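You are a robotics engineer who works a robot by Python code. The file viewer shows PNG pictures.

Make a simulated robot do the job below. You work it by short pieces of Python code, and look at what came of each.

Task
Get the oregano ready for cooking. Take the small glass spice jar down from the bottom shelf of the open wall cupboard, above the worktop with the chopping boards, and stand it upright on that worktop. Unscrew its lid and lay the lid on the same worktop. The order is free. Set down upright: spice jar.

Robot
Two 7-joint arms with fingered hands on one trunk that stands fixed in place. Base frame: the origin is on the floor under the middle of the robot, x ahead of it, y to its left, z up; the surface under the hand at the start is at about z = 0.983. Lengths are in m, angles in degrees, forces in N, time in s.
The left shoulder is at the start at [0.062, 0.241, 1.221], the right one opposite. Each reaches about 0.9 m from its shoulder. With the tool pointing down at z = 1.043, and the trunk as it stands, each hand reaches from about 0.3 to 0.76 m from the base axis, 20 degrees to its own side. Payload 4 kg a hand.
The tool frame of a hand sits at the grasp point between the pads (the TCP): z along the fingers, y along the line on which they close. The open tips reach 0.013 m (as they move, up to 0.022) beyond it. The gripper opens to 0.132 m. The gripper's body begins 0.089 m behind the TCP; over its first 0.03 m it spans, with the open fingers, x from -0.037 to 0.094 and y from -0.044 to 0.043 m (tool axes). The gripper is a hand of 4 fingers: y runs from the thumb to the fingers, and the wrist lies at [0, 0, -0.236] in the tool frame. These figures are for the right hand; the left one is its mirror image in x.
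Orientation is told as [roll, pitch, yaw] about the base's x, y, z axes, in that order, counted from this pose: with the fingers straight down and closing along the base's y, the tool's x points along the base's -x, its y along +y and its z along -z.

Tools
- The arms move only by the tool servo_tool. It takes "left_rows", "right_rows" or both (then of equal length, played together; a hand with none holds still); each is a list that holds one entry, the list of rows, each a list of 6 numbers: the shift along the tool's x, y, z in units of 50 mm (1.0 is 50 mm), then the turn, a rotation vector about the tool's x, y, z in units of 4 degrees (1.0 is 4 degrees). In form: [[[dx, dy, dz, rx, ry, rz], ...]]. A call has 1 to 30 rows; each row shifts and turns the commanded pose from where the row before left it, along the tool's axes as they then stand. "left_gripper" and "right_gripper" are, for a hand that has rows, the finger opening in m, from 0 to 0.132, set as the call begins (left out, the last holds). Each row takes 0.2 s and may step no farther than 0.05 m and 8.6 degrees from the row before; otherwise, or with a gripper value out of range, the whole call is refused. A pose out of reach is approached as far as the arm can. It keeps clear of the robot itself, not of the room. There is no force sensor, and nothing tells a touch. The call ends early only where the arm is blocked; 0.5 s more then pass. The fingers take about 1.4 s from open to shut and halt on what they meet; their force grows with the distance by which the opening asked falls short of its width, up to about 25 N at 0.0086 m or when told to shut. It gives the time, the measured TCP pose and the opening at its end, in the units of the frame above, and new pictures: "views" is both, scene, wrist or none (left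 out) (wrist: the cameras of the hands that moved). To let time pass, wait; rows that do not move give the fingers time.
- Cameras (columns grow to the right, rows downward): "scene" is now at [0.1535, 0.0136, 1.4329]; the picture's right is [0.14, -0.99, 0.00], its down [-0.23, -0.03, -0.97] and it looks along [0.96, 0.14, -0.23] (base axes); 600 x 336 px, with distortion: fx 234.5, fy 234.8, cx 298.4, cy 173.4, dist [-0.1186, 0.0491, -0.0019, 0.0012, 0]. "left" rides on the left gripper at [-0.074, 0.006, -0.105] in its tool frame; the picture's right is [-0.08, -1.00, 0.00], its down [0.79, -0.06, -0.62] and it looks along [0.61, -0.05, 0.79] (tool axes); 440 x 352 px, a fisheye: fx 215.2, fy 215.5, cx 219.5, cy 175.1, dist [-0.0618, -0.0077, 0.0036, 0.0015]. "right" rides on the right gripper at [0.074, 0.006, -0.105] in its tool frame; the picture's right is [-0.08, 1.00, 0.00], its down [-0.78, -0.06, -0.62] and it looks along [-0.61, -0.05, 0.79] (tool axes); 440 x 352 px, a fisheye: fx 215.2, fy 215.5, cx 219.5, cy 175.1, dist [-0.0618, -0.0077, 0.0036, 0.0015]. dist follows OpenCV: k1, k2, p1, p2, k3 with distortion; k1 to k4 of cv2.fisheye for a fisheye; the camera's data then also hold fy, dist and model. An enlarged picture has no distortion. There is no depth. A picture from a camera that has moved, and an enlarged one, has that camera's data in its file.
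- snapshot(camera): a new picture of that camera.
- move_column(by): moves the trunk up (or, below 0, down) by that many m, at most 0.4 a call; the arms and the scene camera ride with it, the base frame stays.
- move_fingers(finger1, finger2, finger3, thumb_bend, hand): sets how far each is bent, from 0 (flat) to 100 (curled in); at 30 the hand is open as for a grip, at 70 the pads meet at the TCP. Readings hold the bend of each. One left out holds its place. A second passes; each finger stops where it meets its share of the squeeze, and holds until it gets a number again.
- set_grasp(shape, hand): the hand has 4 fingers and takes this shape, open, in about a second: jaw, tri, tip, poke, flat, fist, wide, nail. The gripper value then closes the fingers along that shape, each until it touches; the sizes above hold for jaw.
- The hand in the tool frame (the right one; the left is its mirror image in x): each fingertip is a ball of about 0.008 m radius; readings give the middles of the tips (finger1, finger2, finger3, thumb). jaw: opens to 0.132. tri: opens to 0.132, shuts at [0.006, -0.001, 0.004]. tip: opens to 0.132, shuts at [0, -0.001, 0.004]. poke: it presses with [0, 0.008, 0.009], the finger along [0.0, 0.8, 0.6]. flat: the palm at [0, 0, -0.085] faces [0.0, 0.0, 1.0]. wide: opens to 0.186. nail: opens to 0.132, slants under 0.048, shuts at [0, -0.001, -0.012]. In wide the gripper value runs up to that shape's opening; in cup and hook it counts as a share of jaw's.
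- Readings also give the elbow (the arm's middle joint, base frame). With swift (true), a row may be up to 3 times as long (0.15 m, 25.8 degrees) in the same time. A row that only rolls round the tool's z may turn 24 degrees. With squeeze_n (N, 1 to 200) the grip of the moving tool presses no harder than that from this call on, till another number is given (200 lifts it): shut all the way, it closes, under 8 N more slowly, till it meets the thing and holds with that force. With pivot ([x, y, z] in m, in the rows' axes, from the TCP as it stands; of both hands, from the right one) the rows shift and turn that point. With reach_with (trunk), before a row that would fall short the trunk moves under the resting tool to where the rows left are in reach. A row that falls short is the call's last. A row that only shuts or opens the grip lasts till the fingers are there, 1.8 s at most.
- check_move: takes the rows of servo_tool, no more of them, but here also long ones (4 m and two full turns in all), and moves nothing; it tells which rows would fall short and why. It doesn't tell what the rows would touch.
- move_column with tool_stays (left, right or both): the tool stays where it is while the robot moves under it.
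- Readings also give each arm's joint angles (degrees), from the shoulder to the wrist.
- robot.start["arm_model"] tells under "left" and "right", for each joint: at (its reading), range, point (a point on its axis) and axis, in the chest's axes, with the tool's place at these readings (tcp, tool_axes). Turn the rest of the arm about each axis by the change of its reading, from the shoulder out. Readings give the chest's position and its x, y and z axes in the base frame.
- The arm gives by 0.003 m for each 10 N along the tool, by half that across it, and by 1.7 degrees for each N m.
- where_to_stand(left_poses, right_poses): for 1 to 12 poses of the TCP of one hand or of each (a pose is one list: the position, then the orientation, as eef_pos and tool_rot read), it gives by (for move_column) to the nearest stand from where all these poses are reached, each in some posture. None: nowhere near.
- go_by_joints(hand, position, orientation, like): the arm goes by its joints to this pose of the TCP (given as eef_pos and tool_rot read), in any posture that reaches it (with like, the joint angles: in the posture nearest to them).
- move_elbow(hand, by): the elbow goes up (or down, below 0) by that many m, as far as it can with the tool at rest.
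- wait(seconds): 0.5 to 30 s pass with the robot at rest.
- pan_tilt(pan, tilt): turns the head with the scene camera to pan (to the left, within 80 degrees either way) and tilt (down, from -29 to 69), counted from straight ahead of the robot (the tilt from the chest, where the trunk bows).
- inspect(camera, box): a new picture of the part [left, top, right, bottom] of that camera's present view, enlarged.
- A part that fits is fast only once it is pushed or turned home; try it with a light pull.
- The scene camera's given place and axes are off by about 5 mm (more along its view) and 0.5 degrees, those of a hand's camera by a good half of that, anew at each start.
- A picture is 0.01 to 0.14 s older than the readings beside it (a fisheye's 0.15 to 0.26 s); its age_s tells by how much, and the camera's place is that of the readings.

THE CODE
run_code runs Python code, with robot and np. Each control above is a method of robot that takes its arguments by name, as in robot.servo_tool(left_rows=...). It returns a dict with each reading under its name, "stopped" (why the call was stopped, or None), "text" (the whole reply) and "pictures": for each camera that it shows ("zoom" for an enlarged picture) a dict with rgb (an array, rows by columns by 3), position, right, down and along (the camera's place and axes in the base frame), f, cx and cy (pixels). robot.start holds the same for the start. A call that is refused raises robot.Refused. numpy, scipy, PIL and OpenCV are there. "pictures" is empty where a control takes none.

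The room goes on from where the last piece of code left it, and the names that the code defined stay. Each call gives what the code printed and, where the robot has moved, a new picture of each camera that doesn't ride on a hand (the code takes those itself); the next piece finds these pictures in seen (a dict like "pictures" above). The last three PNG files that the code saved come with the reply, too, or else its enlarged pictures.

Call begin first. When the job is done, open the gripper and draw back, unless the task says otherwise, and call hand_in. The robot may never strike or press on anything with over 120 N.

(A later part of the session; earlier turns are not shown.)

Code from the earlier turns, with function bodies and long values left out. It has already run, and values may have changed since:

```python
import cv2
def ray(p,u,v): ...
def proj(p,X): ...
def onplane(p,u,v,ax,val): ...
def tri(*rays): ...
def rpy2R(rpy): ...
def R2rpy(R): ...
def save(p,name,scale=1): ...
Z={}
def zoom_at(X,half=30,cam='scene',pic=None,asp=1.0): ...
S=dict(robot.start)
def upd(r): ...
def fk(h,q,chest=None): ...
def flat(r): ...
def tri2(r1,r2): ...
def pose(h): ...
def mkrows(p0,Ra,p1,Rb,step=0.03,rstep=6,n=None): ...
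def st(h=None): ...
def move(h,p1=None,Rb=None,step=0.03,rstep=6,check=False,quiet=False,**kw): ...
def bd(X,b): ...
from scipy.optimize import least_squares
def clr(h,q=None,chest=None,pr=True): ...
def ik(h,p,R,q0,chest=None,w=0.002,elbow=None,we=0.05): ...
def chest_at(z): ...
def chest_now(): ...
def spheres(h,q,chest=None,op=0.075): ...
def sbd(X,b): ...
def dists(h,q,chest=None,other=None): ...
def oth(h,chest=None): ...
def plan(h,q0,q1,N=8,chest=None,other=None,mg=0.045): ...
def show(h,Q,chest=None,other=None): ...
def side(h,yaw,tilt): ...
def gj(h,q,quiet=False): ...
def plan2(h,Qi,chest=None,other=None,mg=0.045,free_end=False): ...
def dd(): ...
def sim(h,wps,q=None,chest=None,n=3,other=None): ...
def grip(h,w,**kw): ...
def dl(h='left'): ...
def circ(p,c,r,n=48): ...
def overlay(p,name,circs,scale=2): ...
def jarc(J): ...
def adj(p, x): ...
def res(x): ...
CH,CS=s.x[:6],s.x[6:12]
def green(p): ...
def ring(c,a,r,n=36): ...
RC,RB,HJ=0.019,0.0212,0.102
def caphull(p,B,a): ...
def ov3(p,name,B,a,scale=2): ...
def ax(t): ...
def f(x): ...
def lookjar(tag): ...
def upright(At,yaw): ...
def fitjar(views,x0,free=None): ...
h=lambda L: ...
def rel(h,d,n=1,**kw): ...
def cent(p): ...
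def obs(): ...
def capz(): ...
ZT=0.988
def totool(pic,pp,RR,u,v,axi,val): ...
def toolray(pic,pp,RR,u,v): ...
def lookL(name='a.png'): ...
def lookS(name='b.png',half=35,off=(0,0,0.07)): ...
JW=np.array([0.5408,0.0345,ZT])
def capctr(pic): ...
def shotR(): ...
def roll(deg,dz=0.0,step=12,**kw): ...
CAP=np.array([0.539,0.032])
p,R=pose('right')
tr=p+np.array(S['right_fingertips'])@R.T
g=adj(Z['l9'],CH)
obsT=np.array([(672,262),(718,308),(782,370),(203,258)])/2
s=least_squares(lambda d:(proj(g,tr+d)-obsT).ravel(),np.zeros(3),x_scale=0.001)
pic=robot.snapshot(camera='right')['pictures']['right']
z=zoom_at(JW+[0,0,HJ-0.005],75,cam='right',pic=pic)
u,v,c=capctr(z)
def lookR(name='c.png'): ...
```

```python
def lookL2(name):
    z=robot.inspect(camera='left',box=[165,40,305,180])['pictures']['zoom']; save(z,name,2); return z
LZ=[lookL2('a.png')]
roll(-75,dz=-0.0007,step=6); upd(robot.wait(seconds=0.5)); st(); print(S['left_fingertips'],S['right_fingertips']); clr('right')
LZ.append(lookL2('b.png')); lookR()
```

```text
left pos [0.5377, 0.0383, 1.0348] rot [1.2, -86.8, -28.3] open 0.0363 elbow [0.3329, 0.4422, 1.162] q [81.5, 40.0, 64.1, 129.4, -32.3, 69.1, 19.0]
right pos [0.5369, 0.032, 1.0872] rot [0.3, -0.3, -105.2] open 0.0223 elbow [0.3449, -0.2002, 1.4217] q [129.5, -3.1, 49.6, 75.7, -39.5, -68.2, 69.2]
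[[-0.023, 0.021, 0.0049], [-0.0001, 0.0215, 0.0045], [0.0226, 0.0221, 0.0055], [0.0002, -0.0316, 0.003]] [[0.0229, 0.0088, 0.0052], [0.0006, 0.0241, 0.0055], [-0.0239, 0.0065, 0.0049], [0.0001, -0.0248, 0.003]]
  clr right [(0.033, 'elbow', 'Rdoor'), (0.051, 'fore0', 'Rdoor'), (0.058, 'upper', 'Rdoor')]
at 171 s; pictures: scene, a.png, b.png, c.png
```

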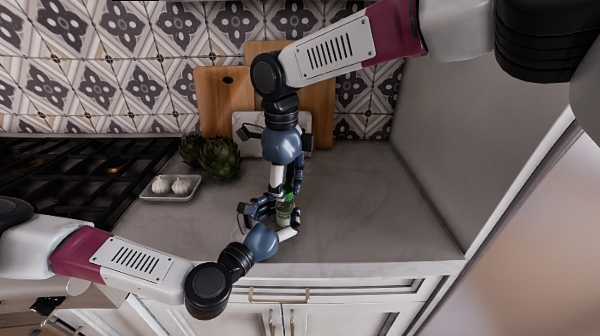

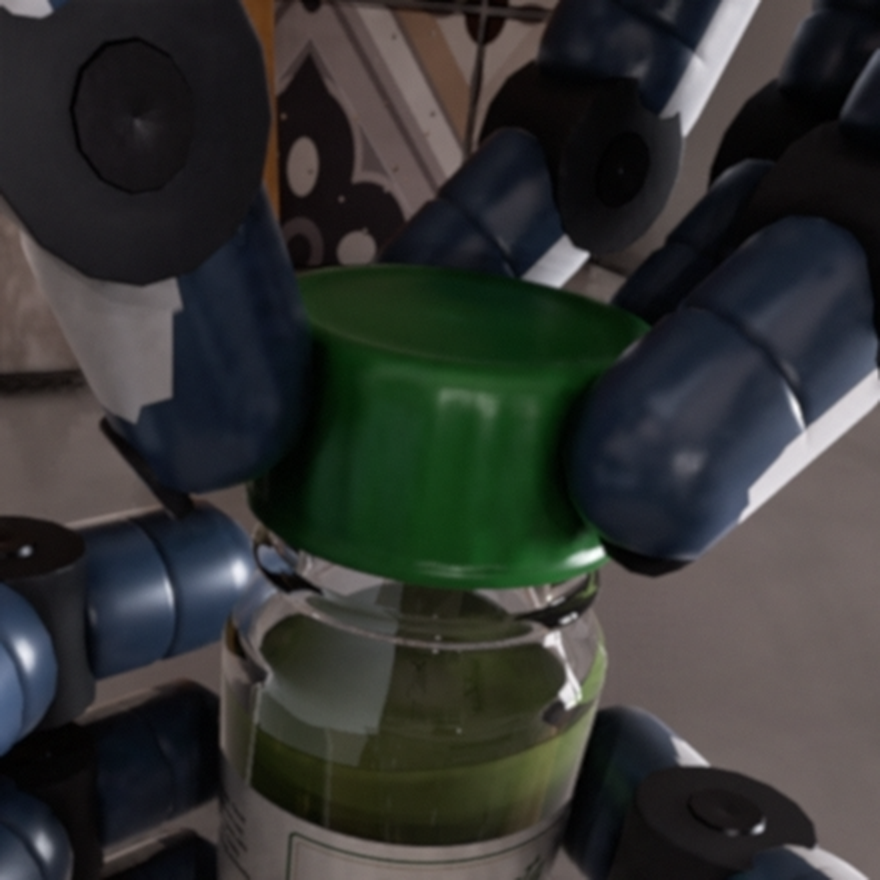

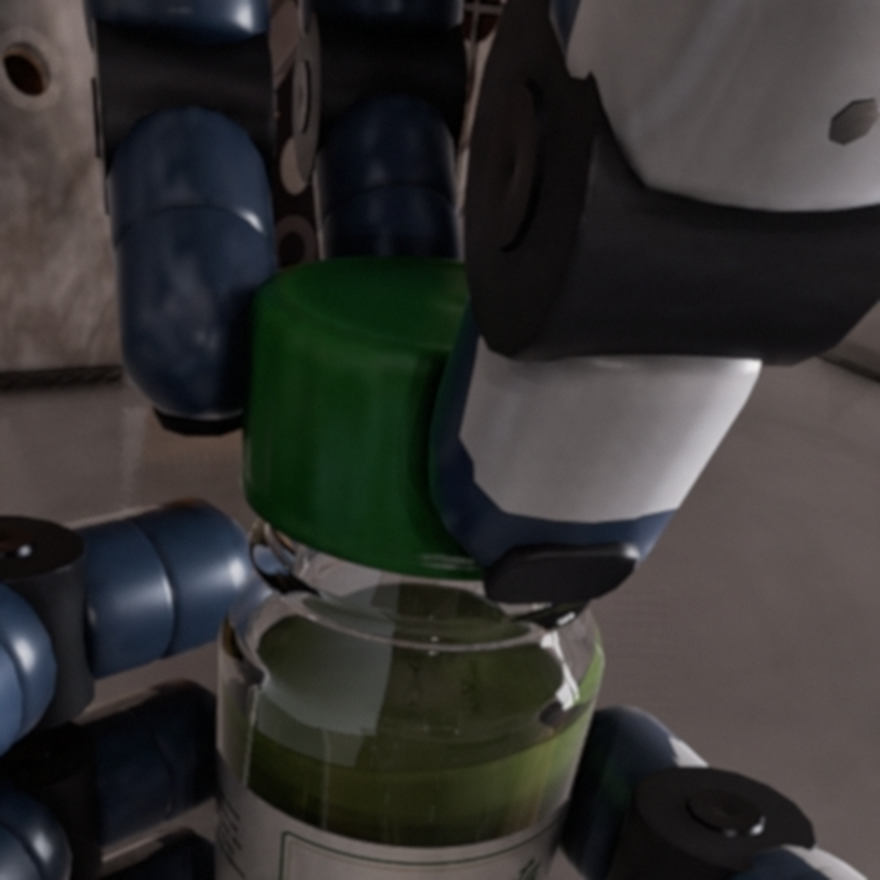

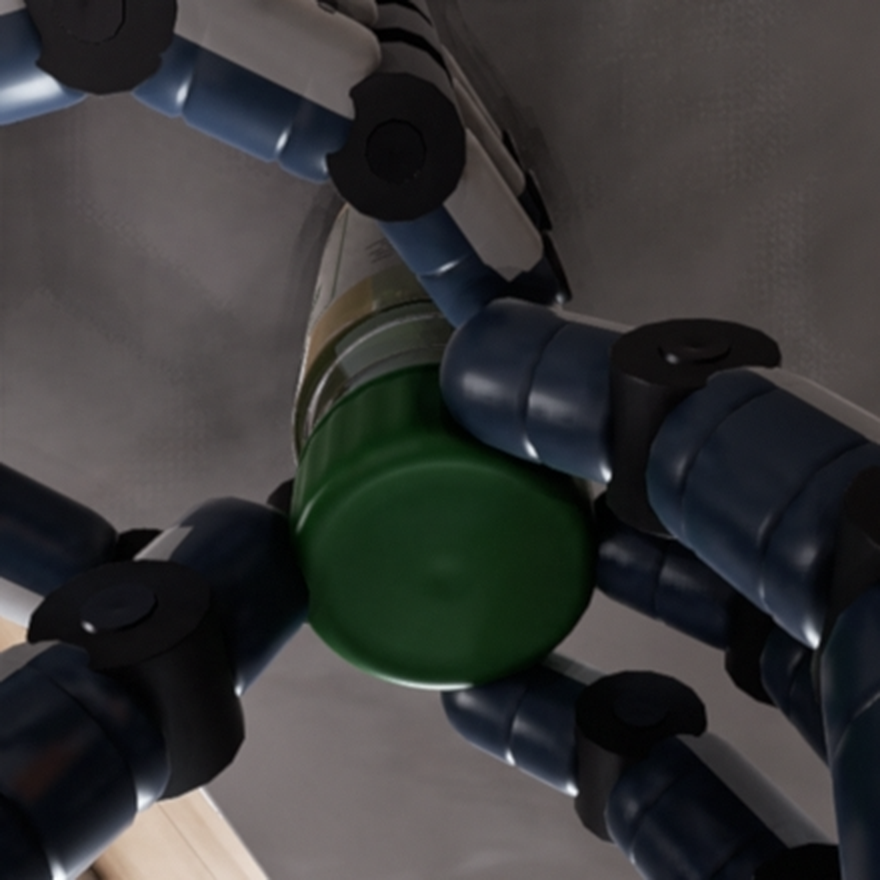

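```python
turned=100
grip('right',0.0,squeeze_n=16); grip('left',0.0,squeeze_n=18)
upd(robot.move_elbow(hand='right',by=0.04)); dl('right'); clr('right')
if not S['stopped']:
    roll(-70,dz=-0.0008,step=7); turned+=70; upd(robot.wait(seconds=0.5)); st(); clr('right')
LZ.append(lookL2('a.png')); lookR('b.png'); lookS('c.png')
```

```text
right open 0.0231 bend [69.0, 60.0, 71.0, 60.0] tips [[0.0223, 0.0095, 0.0043], [-0.0002, 0.0252, 0.0057], [-0.0239, 0.0065, 0.0049], [0.0001, -0.0248, 0.003]]
left open 0.0358 bend [62.0, 62.0, 62.0, 57.0] tips [[-0.023, 0.021, 0.0049], [-0.0001, 0.0215, 0.0045], [0.0226, 0.0221, 0.0055], [0.0002, -0.0316, 0.003]]
   right [0.5366, 0.0324, 1.0875] el [0.3162, -0.153, 1.4458] q [137.1, -11.3, 35.3, 75.7, -20.0, -62.3, 57.8] d [0.066 0.079 0.001] 
  clr right [(0.075, 'elbow', 'Rdoor'), (0.093, 'fore0', 'Rdoor'), (0.099, 'upper', 'Rdoor')]
left pos [0.5377, 0.0381, 1.0353] rot [2.1, -86.9, -29.2] open 0.0366 elbow [0.3329, 0.4422, 1.162] q [81.6, 40.0, 64.1, 129.5, -32.3, 69.2, 18.9]
right pos [0.5387, 0.0323, 1.0889] rot [-0.4, -0.2, -34.8] open 0.023 elbow [0.342, -0.1951, 1.4226] q [130.3, -3.8, 48.4, 75.2, -37.5, -68.2, -2.2]
  clr right [(0.037, 'elbow', 'Rdoor'), (0.055, 'fore0', 'Rdoor'), (0.062, 'upper', 'Rdoor')]
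at 176 s; pictures: scene, a.png, b.png, c.png
```

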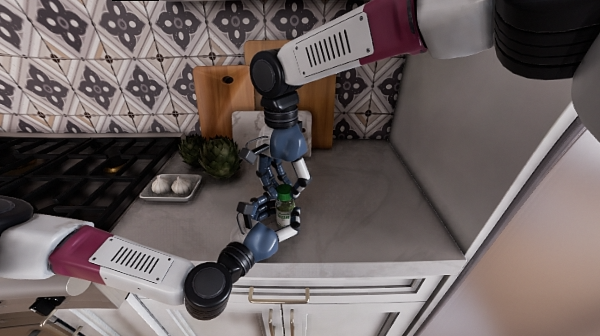

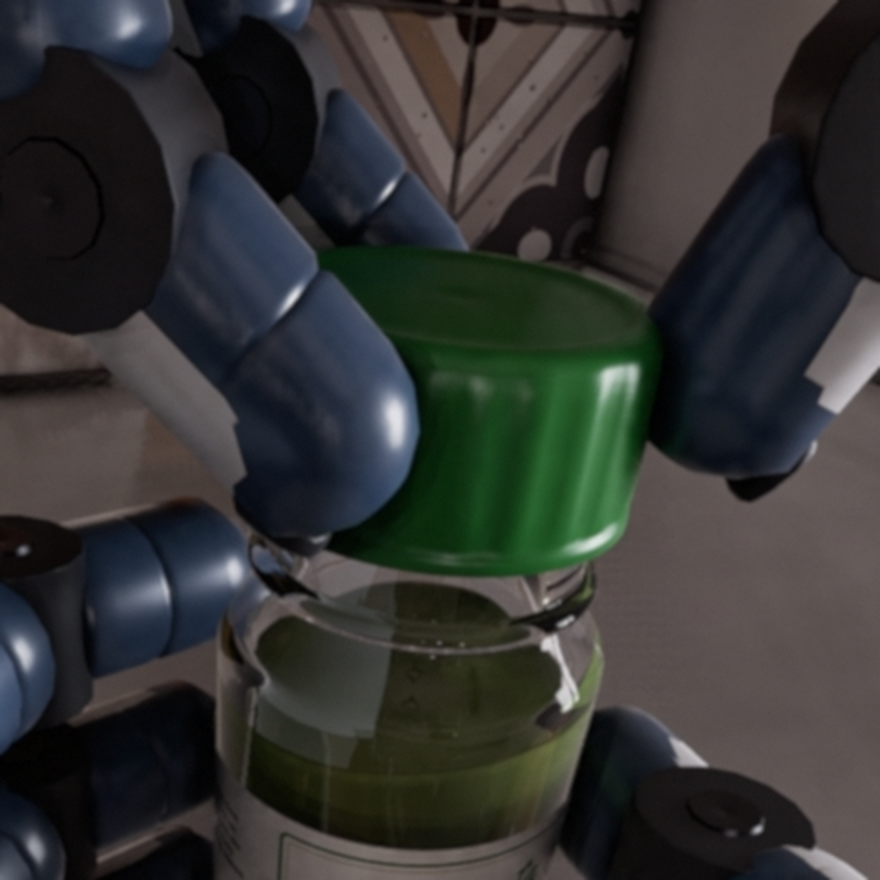

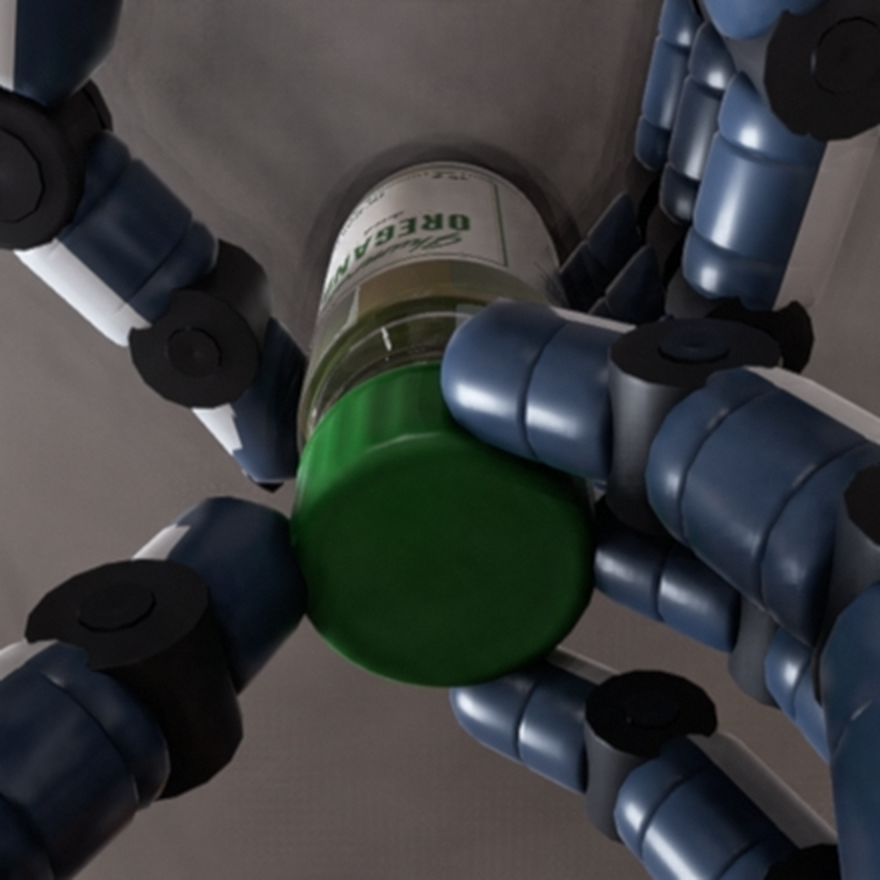

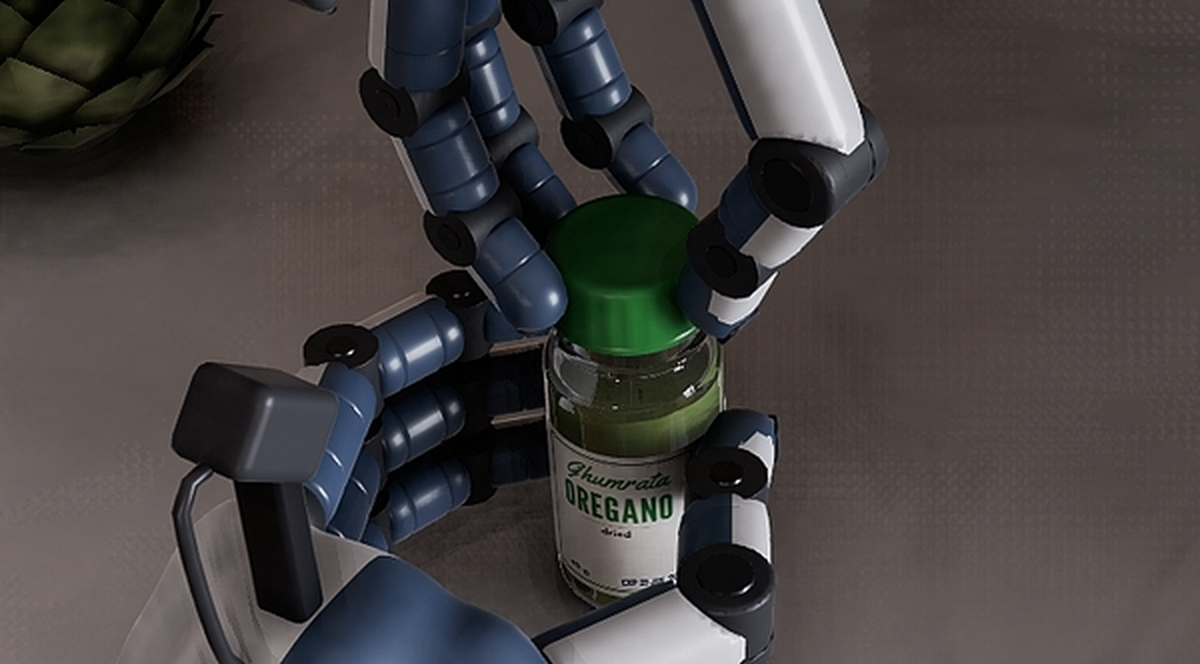

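```python
for k in range(2):
    upd(robot.move_elbow(hand='right',by=0.04)); dl('right')
    if S['stopped']: break
    deg=min(70,S['right_joint angles'][6]+163)
    roll(-deg,dz=-deg*0.0038/360,step=7); turned+=deg; upd(robot.wait(seconds=0.5)); st('right'); clr('right')
    LZ.append(lookL2('ab'[k]+'.png'))
    if S['stopped']: break
print(turned); lookS('c.png')
```

```text
right [0.539, 0.0321, 1.0887] el [0.3077, -0.1488, 1.4509] q [137.7, -12.5, 33.5, 75.2, -17.3, -62.3, -14.2] d [ 0.045  0.075 -0.01 ] 
right pos [0.538, 0.0326, 1.0901] rot [-0.4, -0.1, 34.9] open 0.0215 elbow [0.3366, -0.1884, 1.432] q [131.6, -4.8, 46.2, 75.7, -35.1, -66.5, -73.2]
  clr right [(0.04, 'elbow', 'Rdoor'), (0.058, 'fore0', 'Rdoor'), (0.065, 'upper', 'Rdoor')]
   right [0.5379, 0.0322, 1.0898] el [0.3014, -0.1368, 1.4512] q [140.0, -14.8, 30.1, 75.9, -11.9, -61.1, -87.4] d [ 0.068  0.065 -0.011] 
right pos [0.538, 0.0334, 1.0911] rot [0.0, 0.2, 105.1] open 0.0212 elbow [0.3322, -0.1861, 1.436] q [133.1, -6.0, 44.1, 75.5, -31.8, -66.0, -145.3]
  clr right [(0.047, 'elbow', 'Rdoor'), (0.065, 'fore0', 'Rdoor'), (0.072, 'upper', 'Rdoor')]
310
at 185 s; pictures: scene, a.png, b.png, c.png
```

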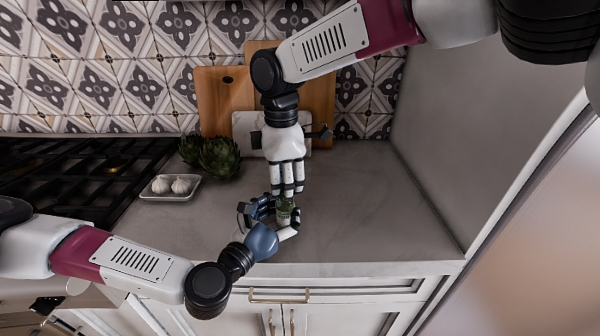

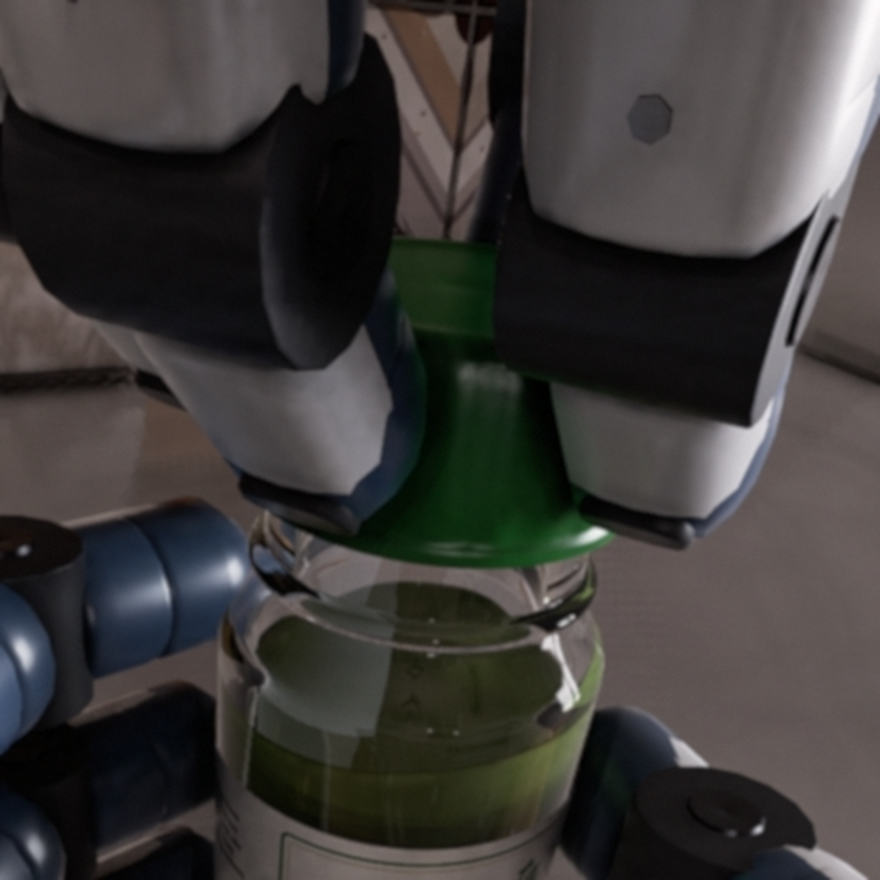

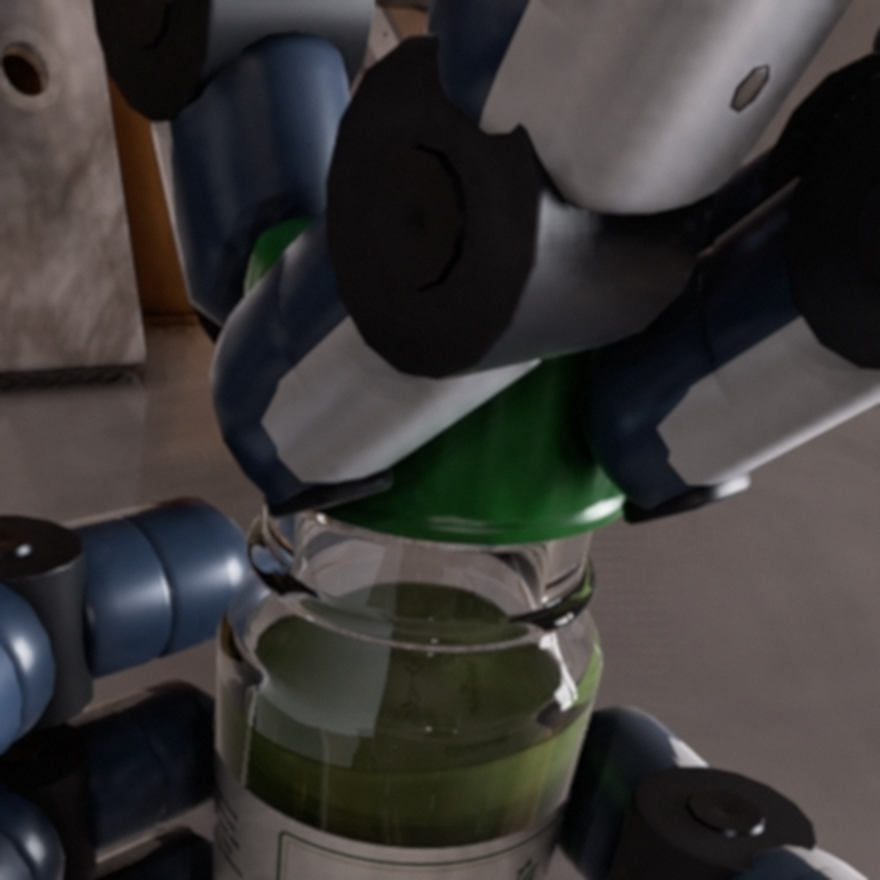

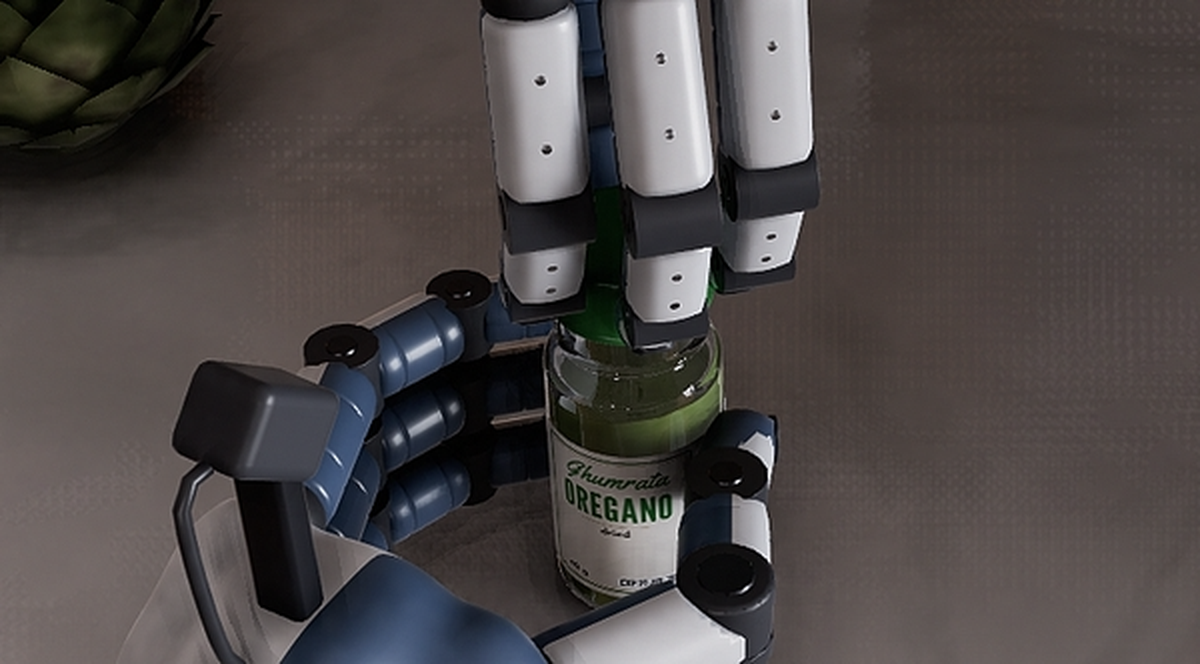

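```python
grip('right',0.0,squeeze_n=11)
rel('right',[0,0,0.004],n=3); upd(robot.wait(seconds=0.5)); st(); print(S['right_fingertips'])
LZ.append(lookL2('a.png')); lookR('b.png')
```

```text
right open 0.0218 bend [69.0, 60.0, 70.0, 60.0] tips [[0.023, 0.0089, 0.0049], [0.0006, 0.0251, 0.0043], [-0.0224, 0.0069, 0.0044], [-0.0001, -0.026, 0.0044]]
left pos [0.5383, 0.0379, 1.0339] rot [2.1, -86.6, -29.1] open 0.0367 elbow [0.3351, 0.4402, 1.161] q [81.7, 40.1, 64.1, 129.5, -32.2, 69.1, 18.9]
right pos [0.5383, 0.0328, 1.0943] rot [0.0, 0.2, 105.1] open 0.0217 elbow [0.3312, -0.1849, 1.4359] q [133.3, -5.8, 44.2, 75.3, -31.7, -66.4, -145.5]
[[0.023, 0.0089, 0.0049], [0.0006, 0.0251, 0.0043], [-0.0224, 0.0069, 0.0044], [-0.0001, -0.026, 0.0044]]
at 187 s; pictures: scene, a.png, b.png
```

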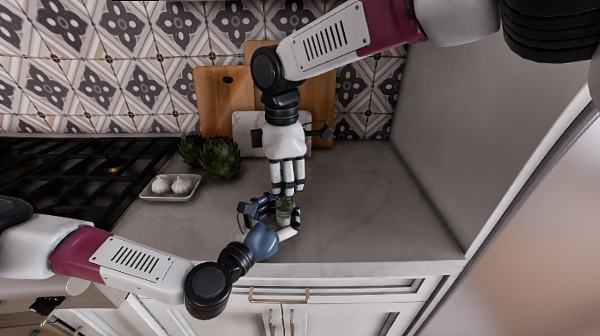

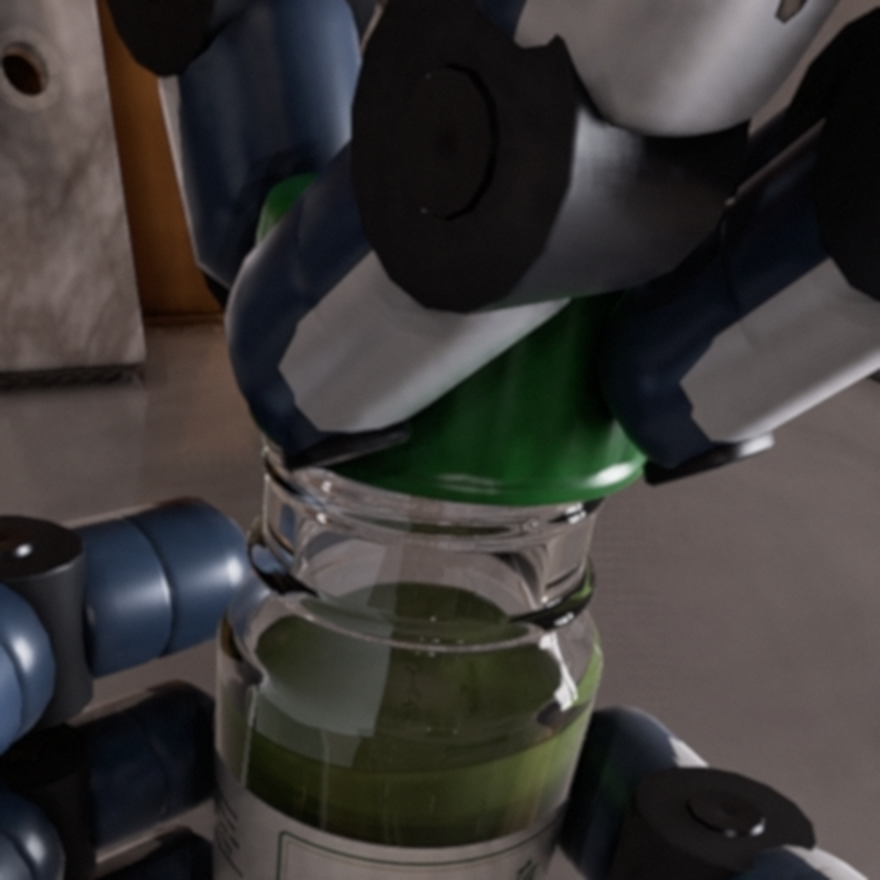

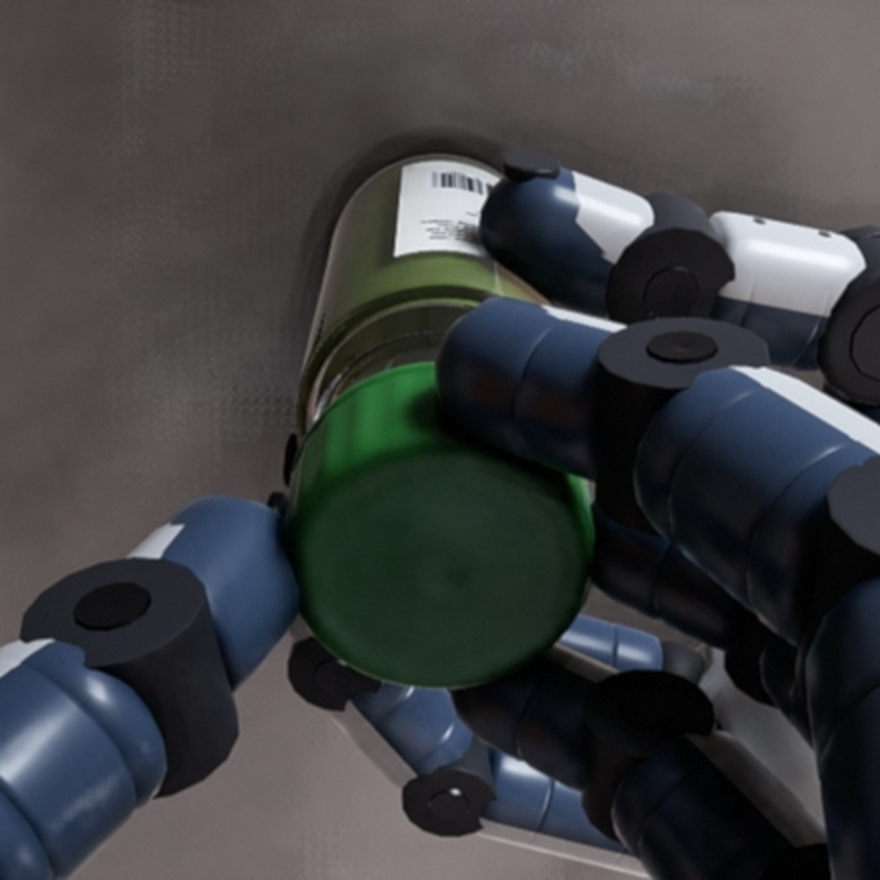

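```python
rel('right',[0,0,0.014],n=6); upd(robot.wait(seconds=0.5)); LZ.append(lookL2('a.png'))
rel('right',[0,0,0.02],n=4); upd(robot.wait(seconds=0.5)); st(); print(S['right_fingertips']); clr('right')
lookR('b.png'); lookS('c.png',half=40,off=(0,0,0.09))
```

```text
left pos [0.5383, 0.0379, 1.0339] rot [2.2, -86.8, -29.1] open 0.036 elbow [0.3335, 0.4414, 1.1623] q [81.7, 40.1, 64.1, 129.5, -32.2, 69.1, 18.9]
right pos [0.5363, 0.0339, 1.1294] rot [0.0, 0.2, 105.1] open 0.0217 elbow [0.323, -0.1874, 1.4473] q [135.6, -5.5, 45.7, 72.9, -30.4, -70.8, -146.3]
[[0.023, 0.0089, 0.0049], [0.0006, 0.0251, 0.0043], [-0.0224, 0.0069, 0.0044], [-0.0001, -0.026, 0.0044]]
  clr right [(0.044, 'elbow', 'Rdoor'), (0.062, 'fore0', 'Rdoor'), (0.069, 'upper', 'Rdoor')]
at 191 s; pictures: scene, a.png, b.png, c.png
```

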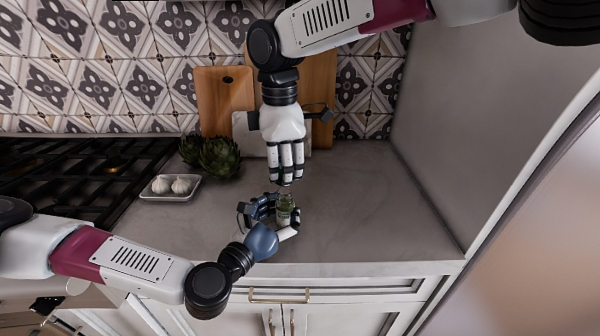

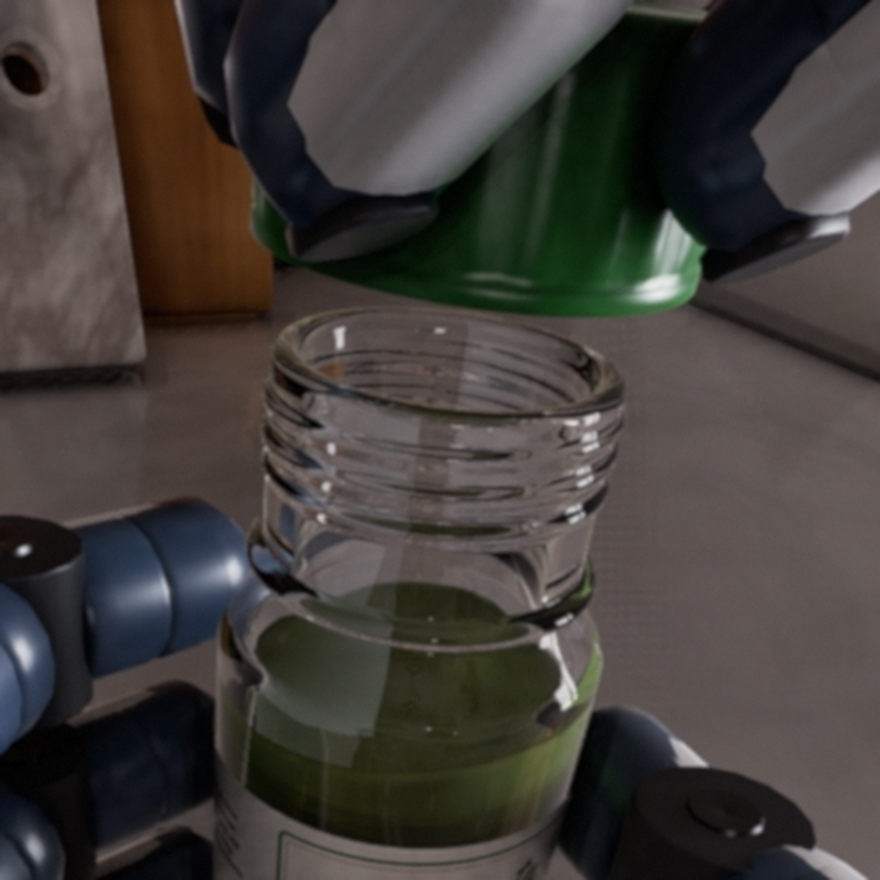

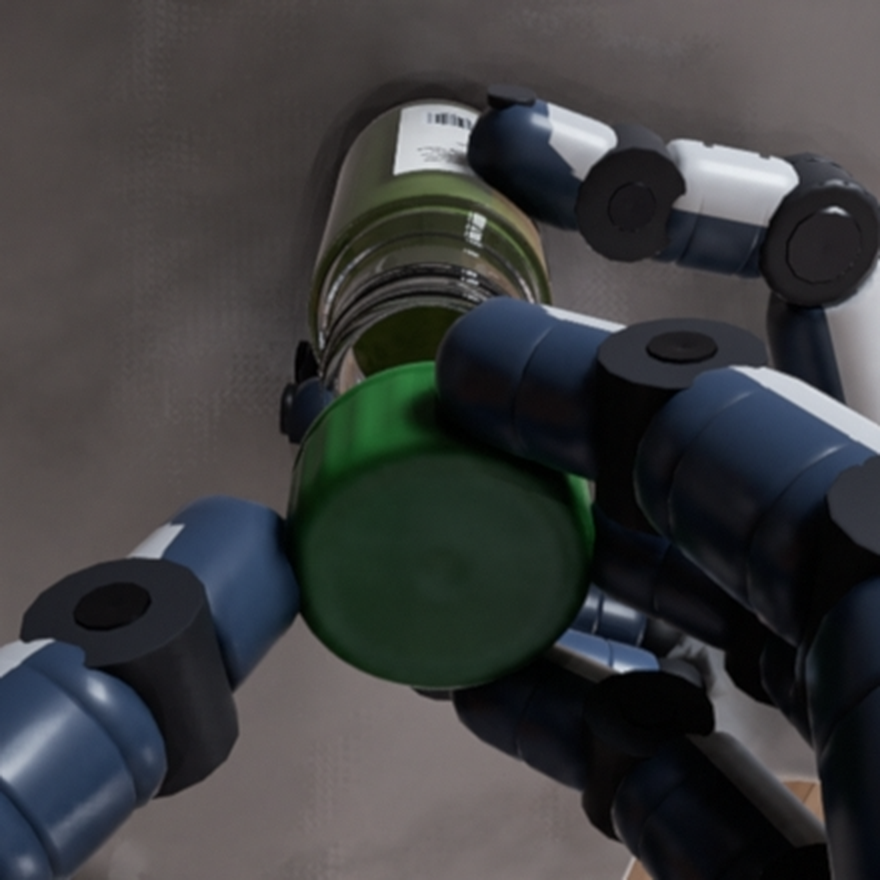

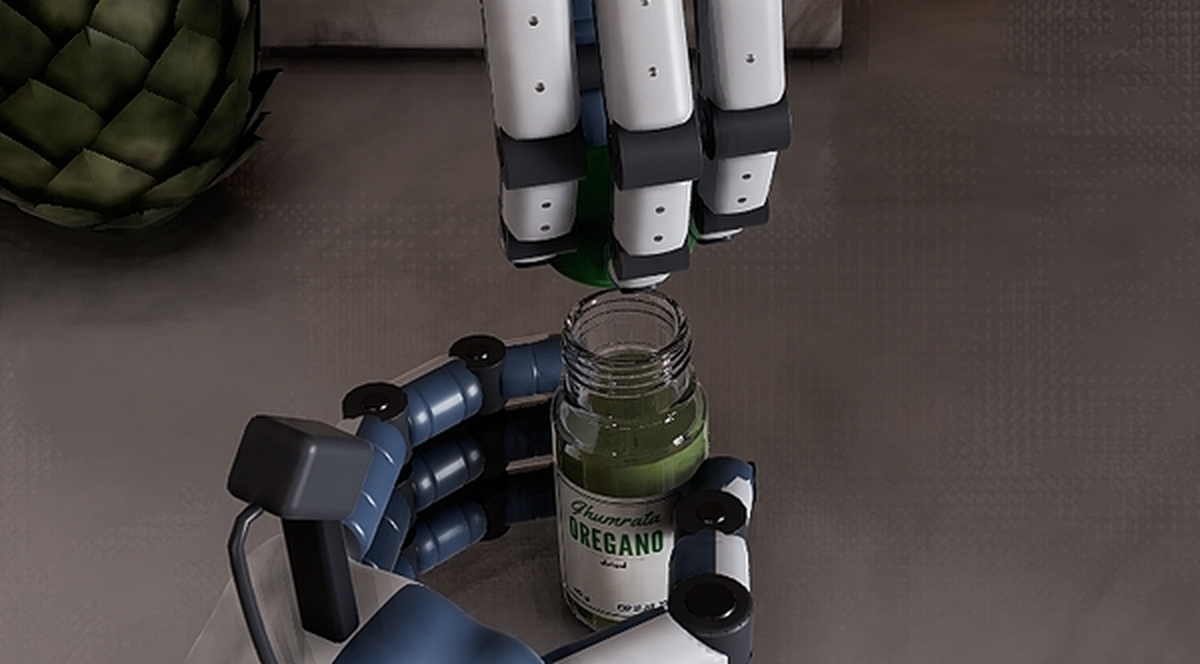

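```python
grip('left',0.0,squeeze_n=6); grip('right',0.0,squeeze_n=9)
Rr=rpy2R([0,0,90])
upd(robot.move_elbow(hand='right',by=0.04)); dl('right')
for pp in ([0.56,-0.035,1.13],[0.575,-0.095,1.11],[0.575,-0.095,1.06],[0.575,-0.095,1.02]):
    move('right',pp,Rr,step=0.02,quiet=True); dl('right'); c=clr('right')
    if S['stopped']: break
    if c<0.05: upd(robot.move_elbow(hand='right',by=0.03)); dl('right'); c=clr('right')
    if c<0.02: break
upd(robot.wait(seconds=0.5)); st('right')
lookR('a.png'); lookS('b.png',half=45,off=(0.02,-0.07,0.04))
```

```text
left open 0.0365 bend [62.0, 61.0, 61.0, 57.0] tips [[-0.0232, 0.0212, 0.0048], [0.0002, 0.0234, 0.0053], [0.0226, 0.0221, 0.0055], [0.0002, -0.0316, 0.003]]
right open 0.0217 bend [70.0, 60.0, 70.0, 60.0] tips [[0.023, 0.0089, 0.0049], [0.0006, 0.0244, 0.005], [-0.0224, 0.0069, 0.0044], [-0.0001, -0.026, 0.0044]]
   right [0.5361, 0.0342, 1.1294] el [0.2948, -0.1475, 1.4633] q [141.7, -13.1, 32.7, 72.9, -13.2, -66.9, -156.7] d [0.088 0.065 0.014] 
   right [0.5592, -0.0376, 1.1303] el [0.3055, -0.2032, 1.467] q [140.8, -4.2, 31.2, 76.3, -18.8, -66.3, -145.6] d [0.034 0.093 0.052] 
  clr right [(0.034, 'elbow', 'Rdoor'), (0.052, 'fore0', 'Rdoor'), (0.059, 'upper', 'Rdoor')]
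   right [0.5606, -0.0379, 1.1298] el [0.2951, -0.1767, 1.4735] q [143.5, -9.2, 24.0, 76.0, -9.1, -65.2, -152.1] d [0.062 0.076 0.052] 
  clr right [(0.062, 'elbow', 'Rdoor'), (0.08, 'fore0', 'Rdoor'), (0.087, 'upper', 'Rdoor')]
   right [0.5753, -0.0918, 1.11] el [0.3065, -0.2182, 1.4646] q [140.9, -2.3, 23.1, 78.9, -15.2, -62.4, -153.5] d [0.018 0.102 0.052] 
  clr right [(0.018, 'elbow', 'Rdoor'), (0.036, 'fore0', 'Rdoor'), (0.043, 'upper', 'Rdoor')]
   right [0.5749, -0.0921, 1.1099] el [0.2972, -0.1787, 1.4717] q [143.1, -9.6, 13.3, 78.4, -1.1, -61.8, -163.0] d [0.058 0.078 0.052] 
  clr right [(0.058, 'elbow', 'Rdoor'), (0.076, 'fore0', 'Rdoor'), (0.083, 'upper', 'Rdoor')]
   right [0.576, -0.0956, 1.06] el [0.3198, -0.2067, 1.4507] q [137.3, -4.2, 19.9, 81.4, -13.7, -55.3, -154.8] d [0.026 0.104 0.024] 
  clr right [(0.026, 'elbow', 'Rdoor'), (0.044, 'fore0', 'Rdoor'), (0.051, 'upper', 'Rdoor')]
   right [0.576, -0.0957, 1.06] el [0.3198, -0.2067, 1.4507] q [137.3, -4.3, 19.9, 81.4, -13.6, -55.3, -154.8] d [0.026 0.104 0.023] 
  clr right [(0.026, 'elbow', 'Rdoor'), (0.044, 'fore0', 'Rdoor'), (0.051, 'upper', 'Rdoor')]
   right [0.5756, -0.0939, 1.0186] el [0.3345, -0.2051, 1.4333] q [133.5, -4.6, 19.4, 82.5, -14.6, -50.5, -154.2] d [-0.001  0.11   0.018] 
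  clr right [(0.027, 'elbow', 'Rdoor'), (0.045, 'fore0', 'Rdoor'), (0.052, 'upper', 'Rdoor')]
   right [0.5755, -0.0939, 1.0189] el [0.3345, -0.2051, 1.4333] q [133.5, -4.6, 19.4, 82.5, -14.6, -50.5, -154.1] d [-0.001  0.11   0.018] 
  clr right [(0.027, 'elbow', 'Rdoor'), (0.045, 'fore0', 'Rdoor'), (0.052, 'upper', 'Rdoor')]
right pos [0.5755, -0.0939, 1.0189] rot [-0.1, -0.2, 89.9] open 0.0232 elbow [0.3345, -0.2051, 1.4333] q [133.5, -4.6, 19.4, 82.5, -14.6, -50.5, -154.1]
at 201 s; pictures: scene, a.png, b.png
```

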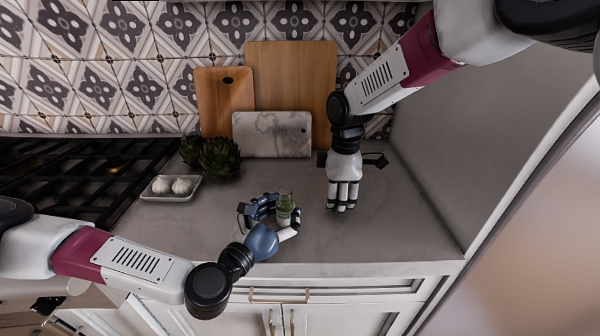

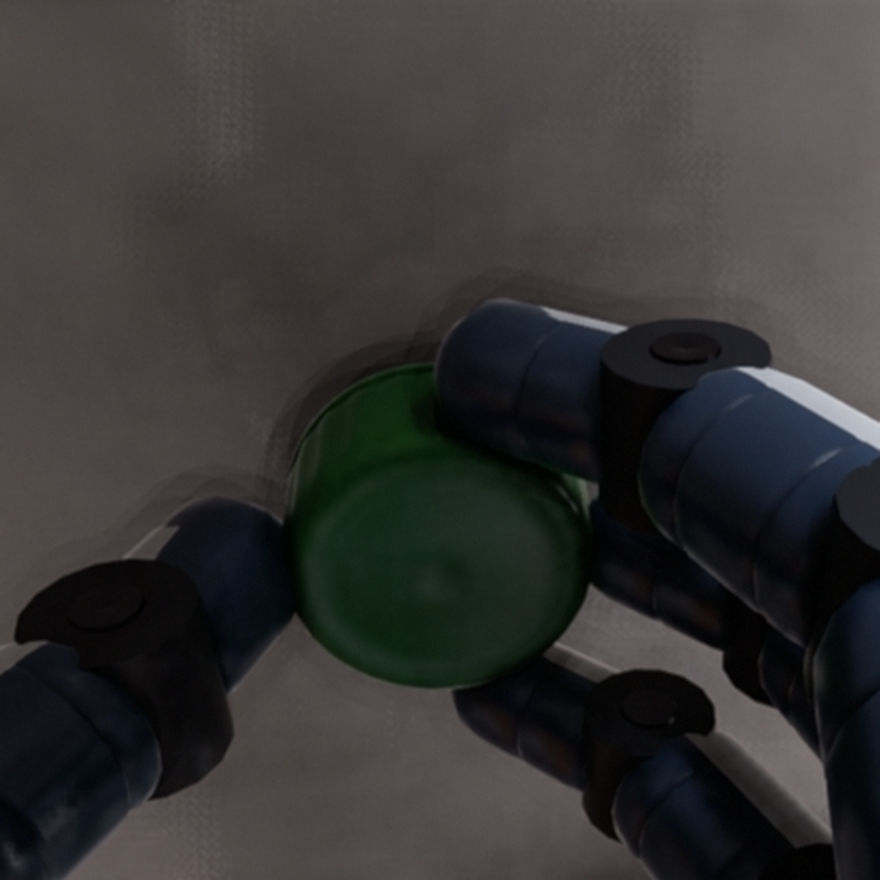

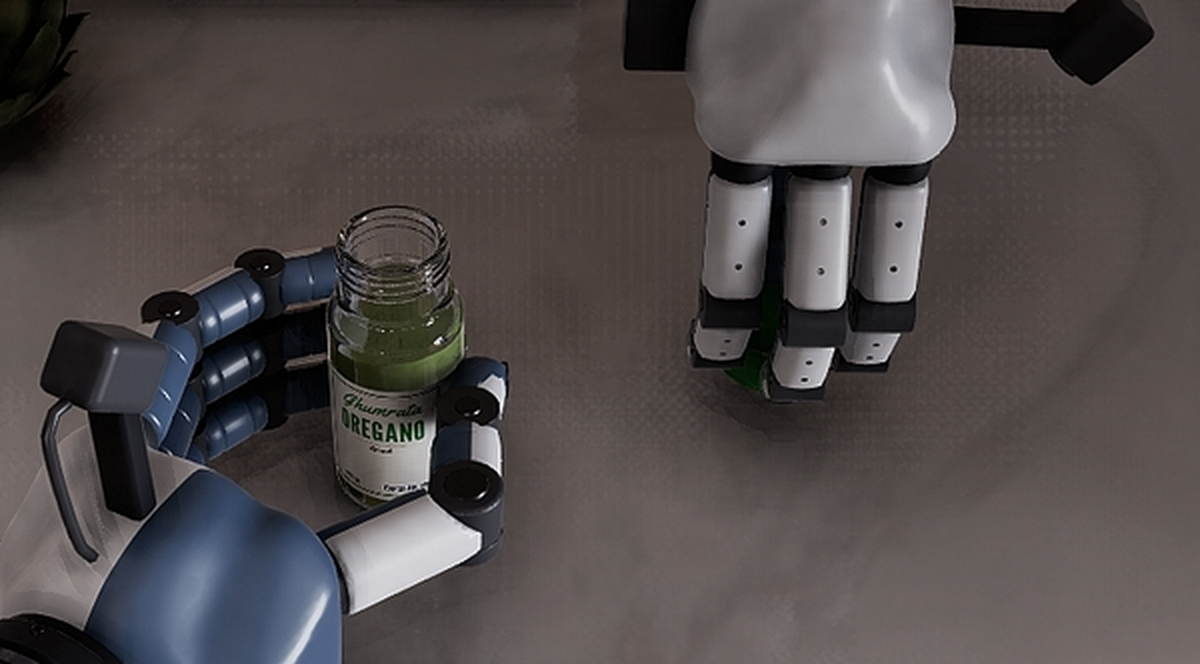

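```python
def shotS():
    return robot.inspect(camera='scene',box=[320,175,365,220])['pictures']['zoom']
def shift(a,b):
    A=cv2.cvtColor(a['rgb'],cv2.COLOR_RGB2GRAY).astype(np.float32);Bm=cv2.cvtColor(b['rgb'],cv2.COLOR_RGB2GRAY).astype(np.float32)
    return cv2.phaseCorrelate(A,Bm,cv2.createHanningWindow(A.shape[::-1],cv2.CV_32F))[0]
rel('right',[0,0,-0.010],n=4); upd(robot.wait(seconds=0.5)); st('right'); za=shotS(); ppm=za['f']/0.58*np.cos(np.radians(43)); print(ppm)
for i in range(4):
    rel('right',[0,0,-0.002]); upd(robot.wait(seconds=0.5)); zb=shotS(); dv=shift(za,zb)[1]/ppm; za=zb
    print(S['right_eef_pos'],'seen drop %.4f'%dv,S['right_opening'],S['stopped'],clr('right',pr=False))
    if dv<0.0009 or S['right_eef_pos'][2]<1.0025: break
save(zb,'a.png',2); lookR('b.png')
```

```text
right pos [0.5753, -0.0949, 1.0099] rot [-0.1, -0.2, 89.9] open 0.0232 elbow [0.3384, -0.2046, 1.4314] q [132.6, -4.7, 19.2, 82.8, -14.9, -49.3, -154.0]
2149.675500897176
[0.5739, -0.0953, 1.0081] seen drop 0.0024 0.0232 None 0.028
[0.5739, -0.0947, 1.0063] seen drop 0.0023 0.0222 None 0.028
[0.5753, -0.0957, 1.0037] seen drop 0.0014 0.0222 None 0.028
[0.5752, -0.0955, 1.0026] seen drop 0.0024 0.0222 None 0.029
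at 207 s; pictures: scene, a.png, b.png
```

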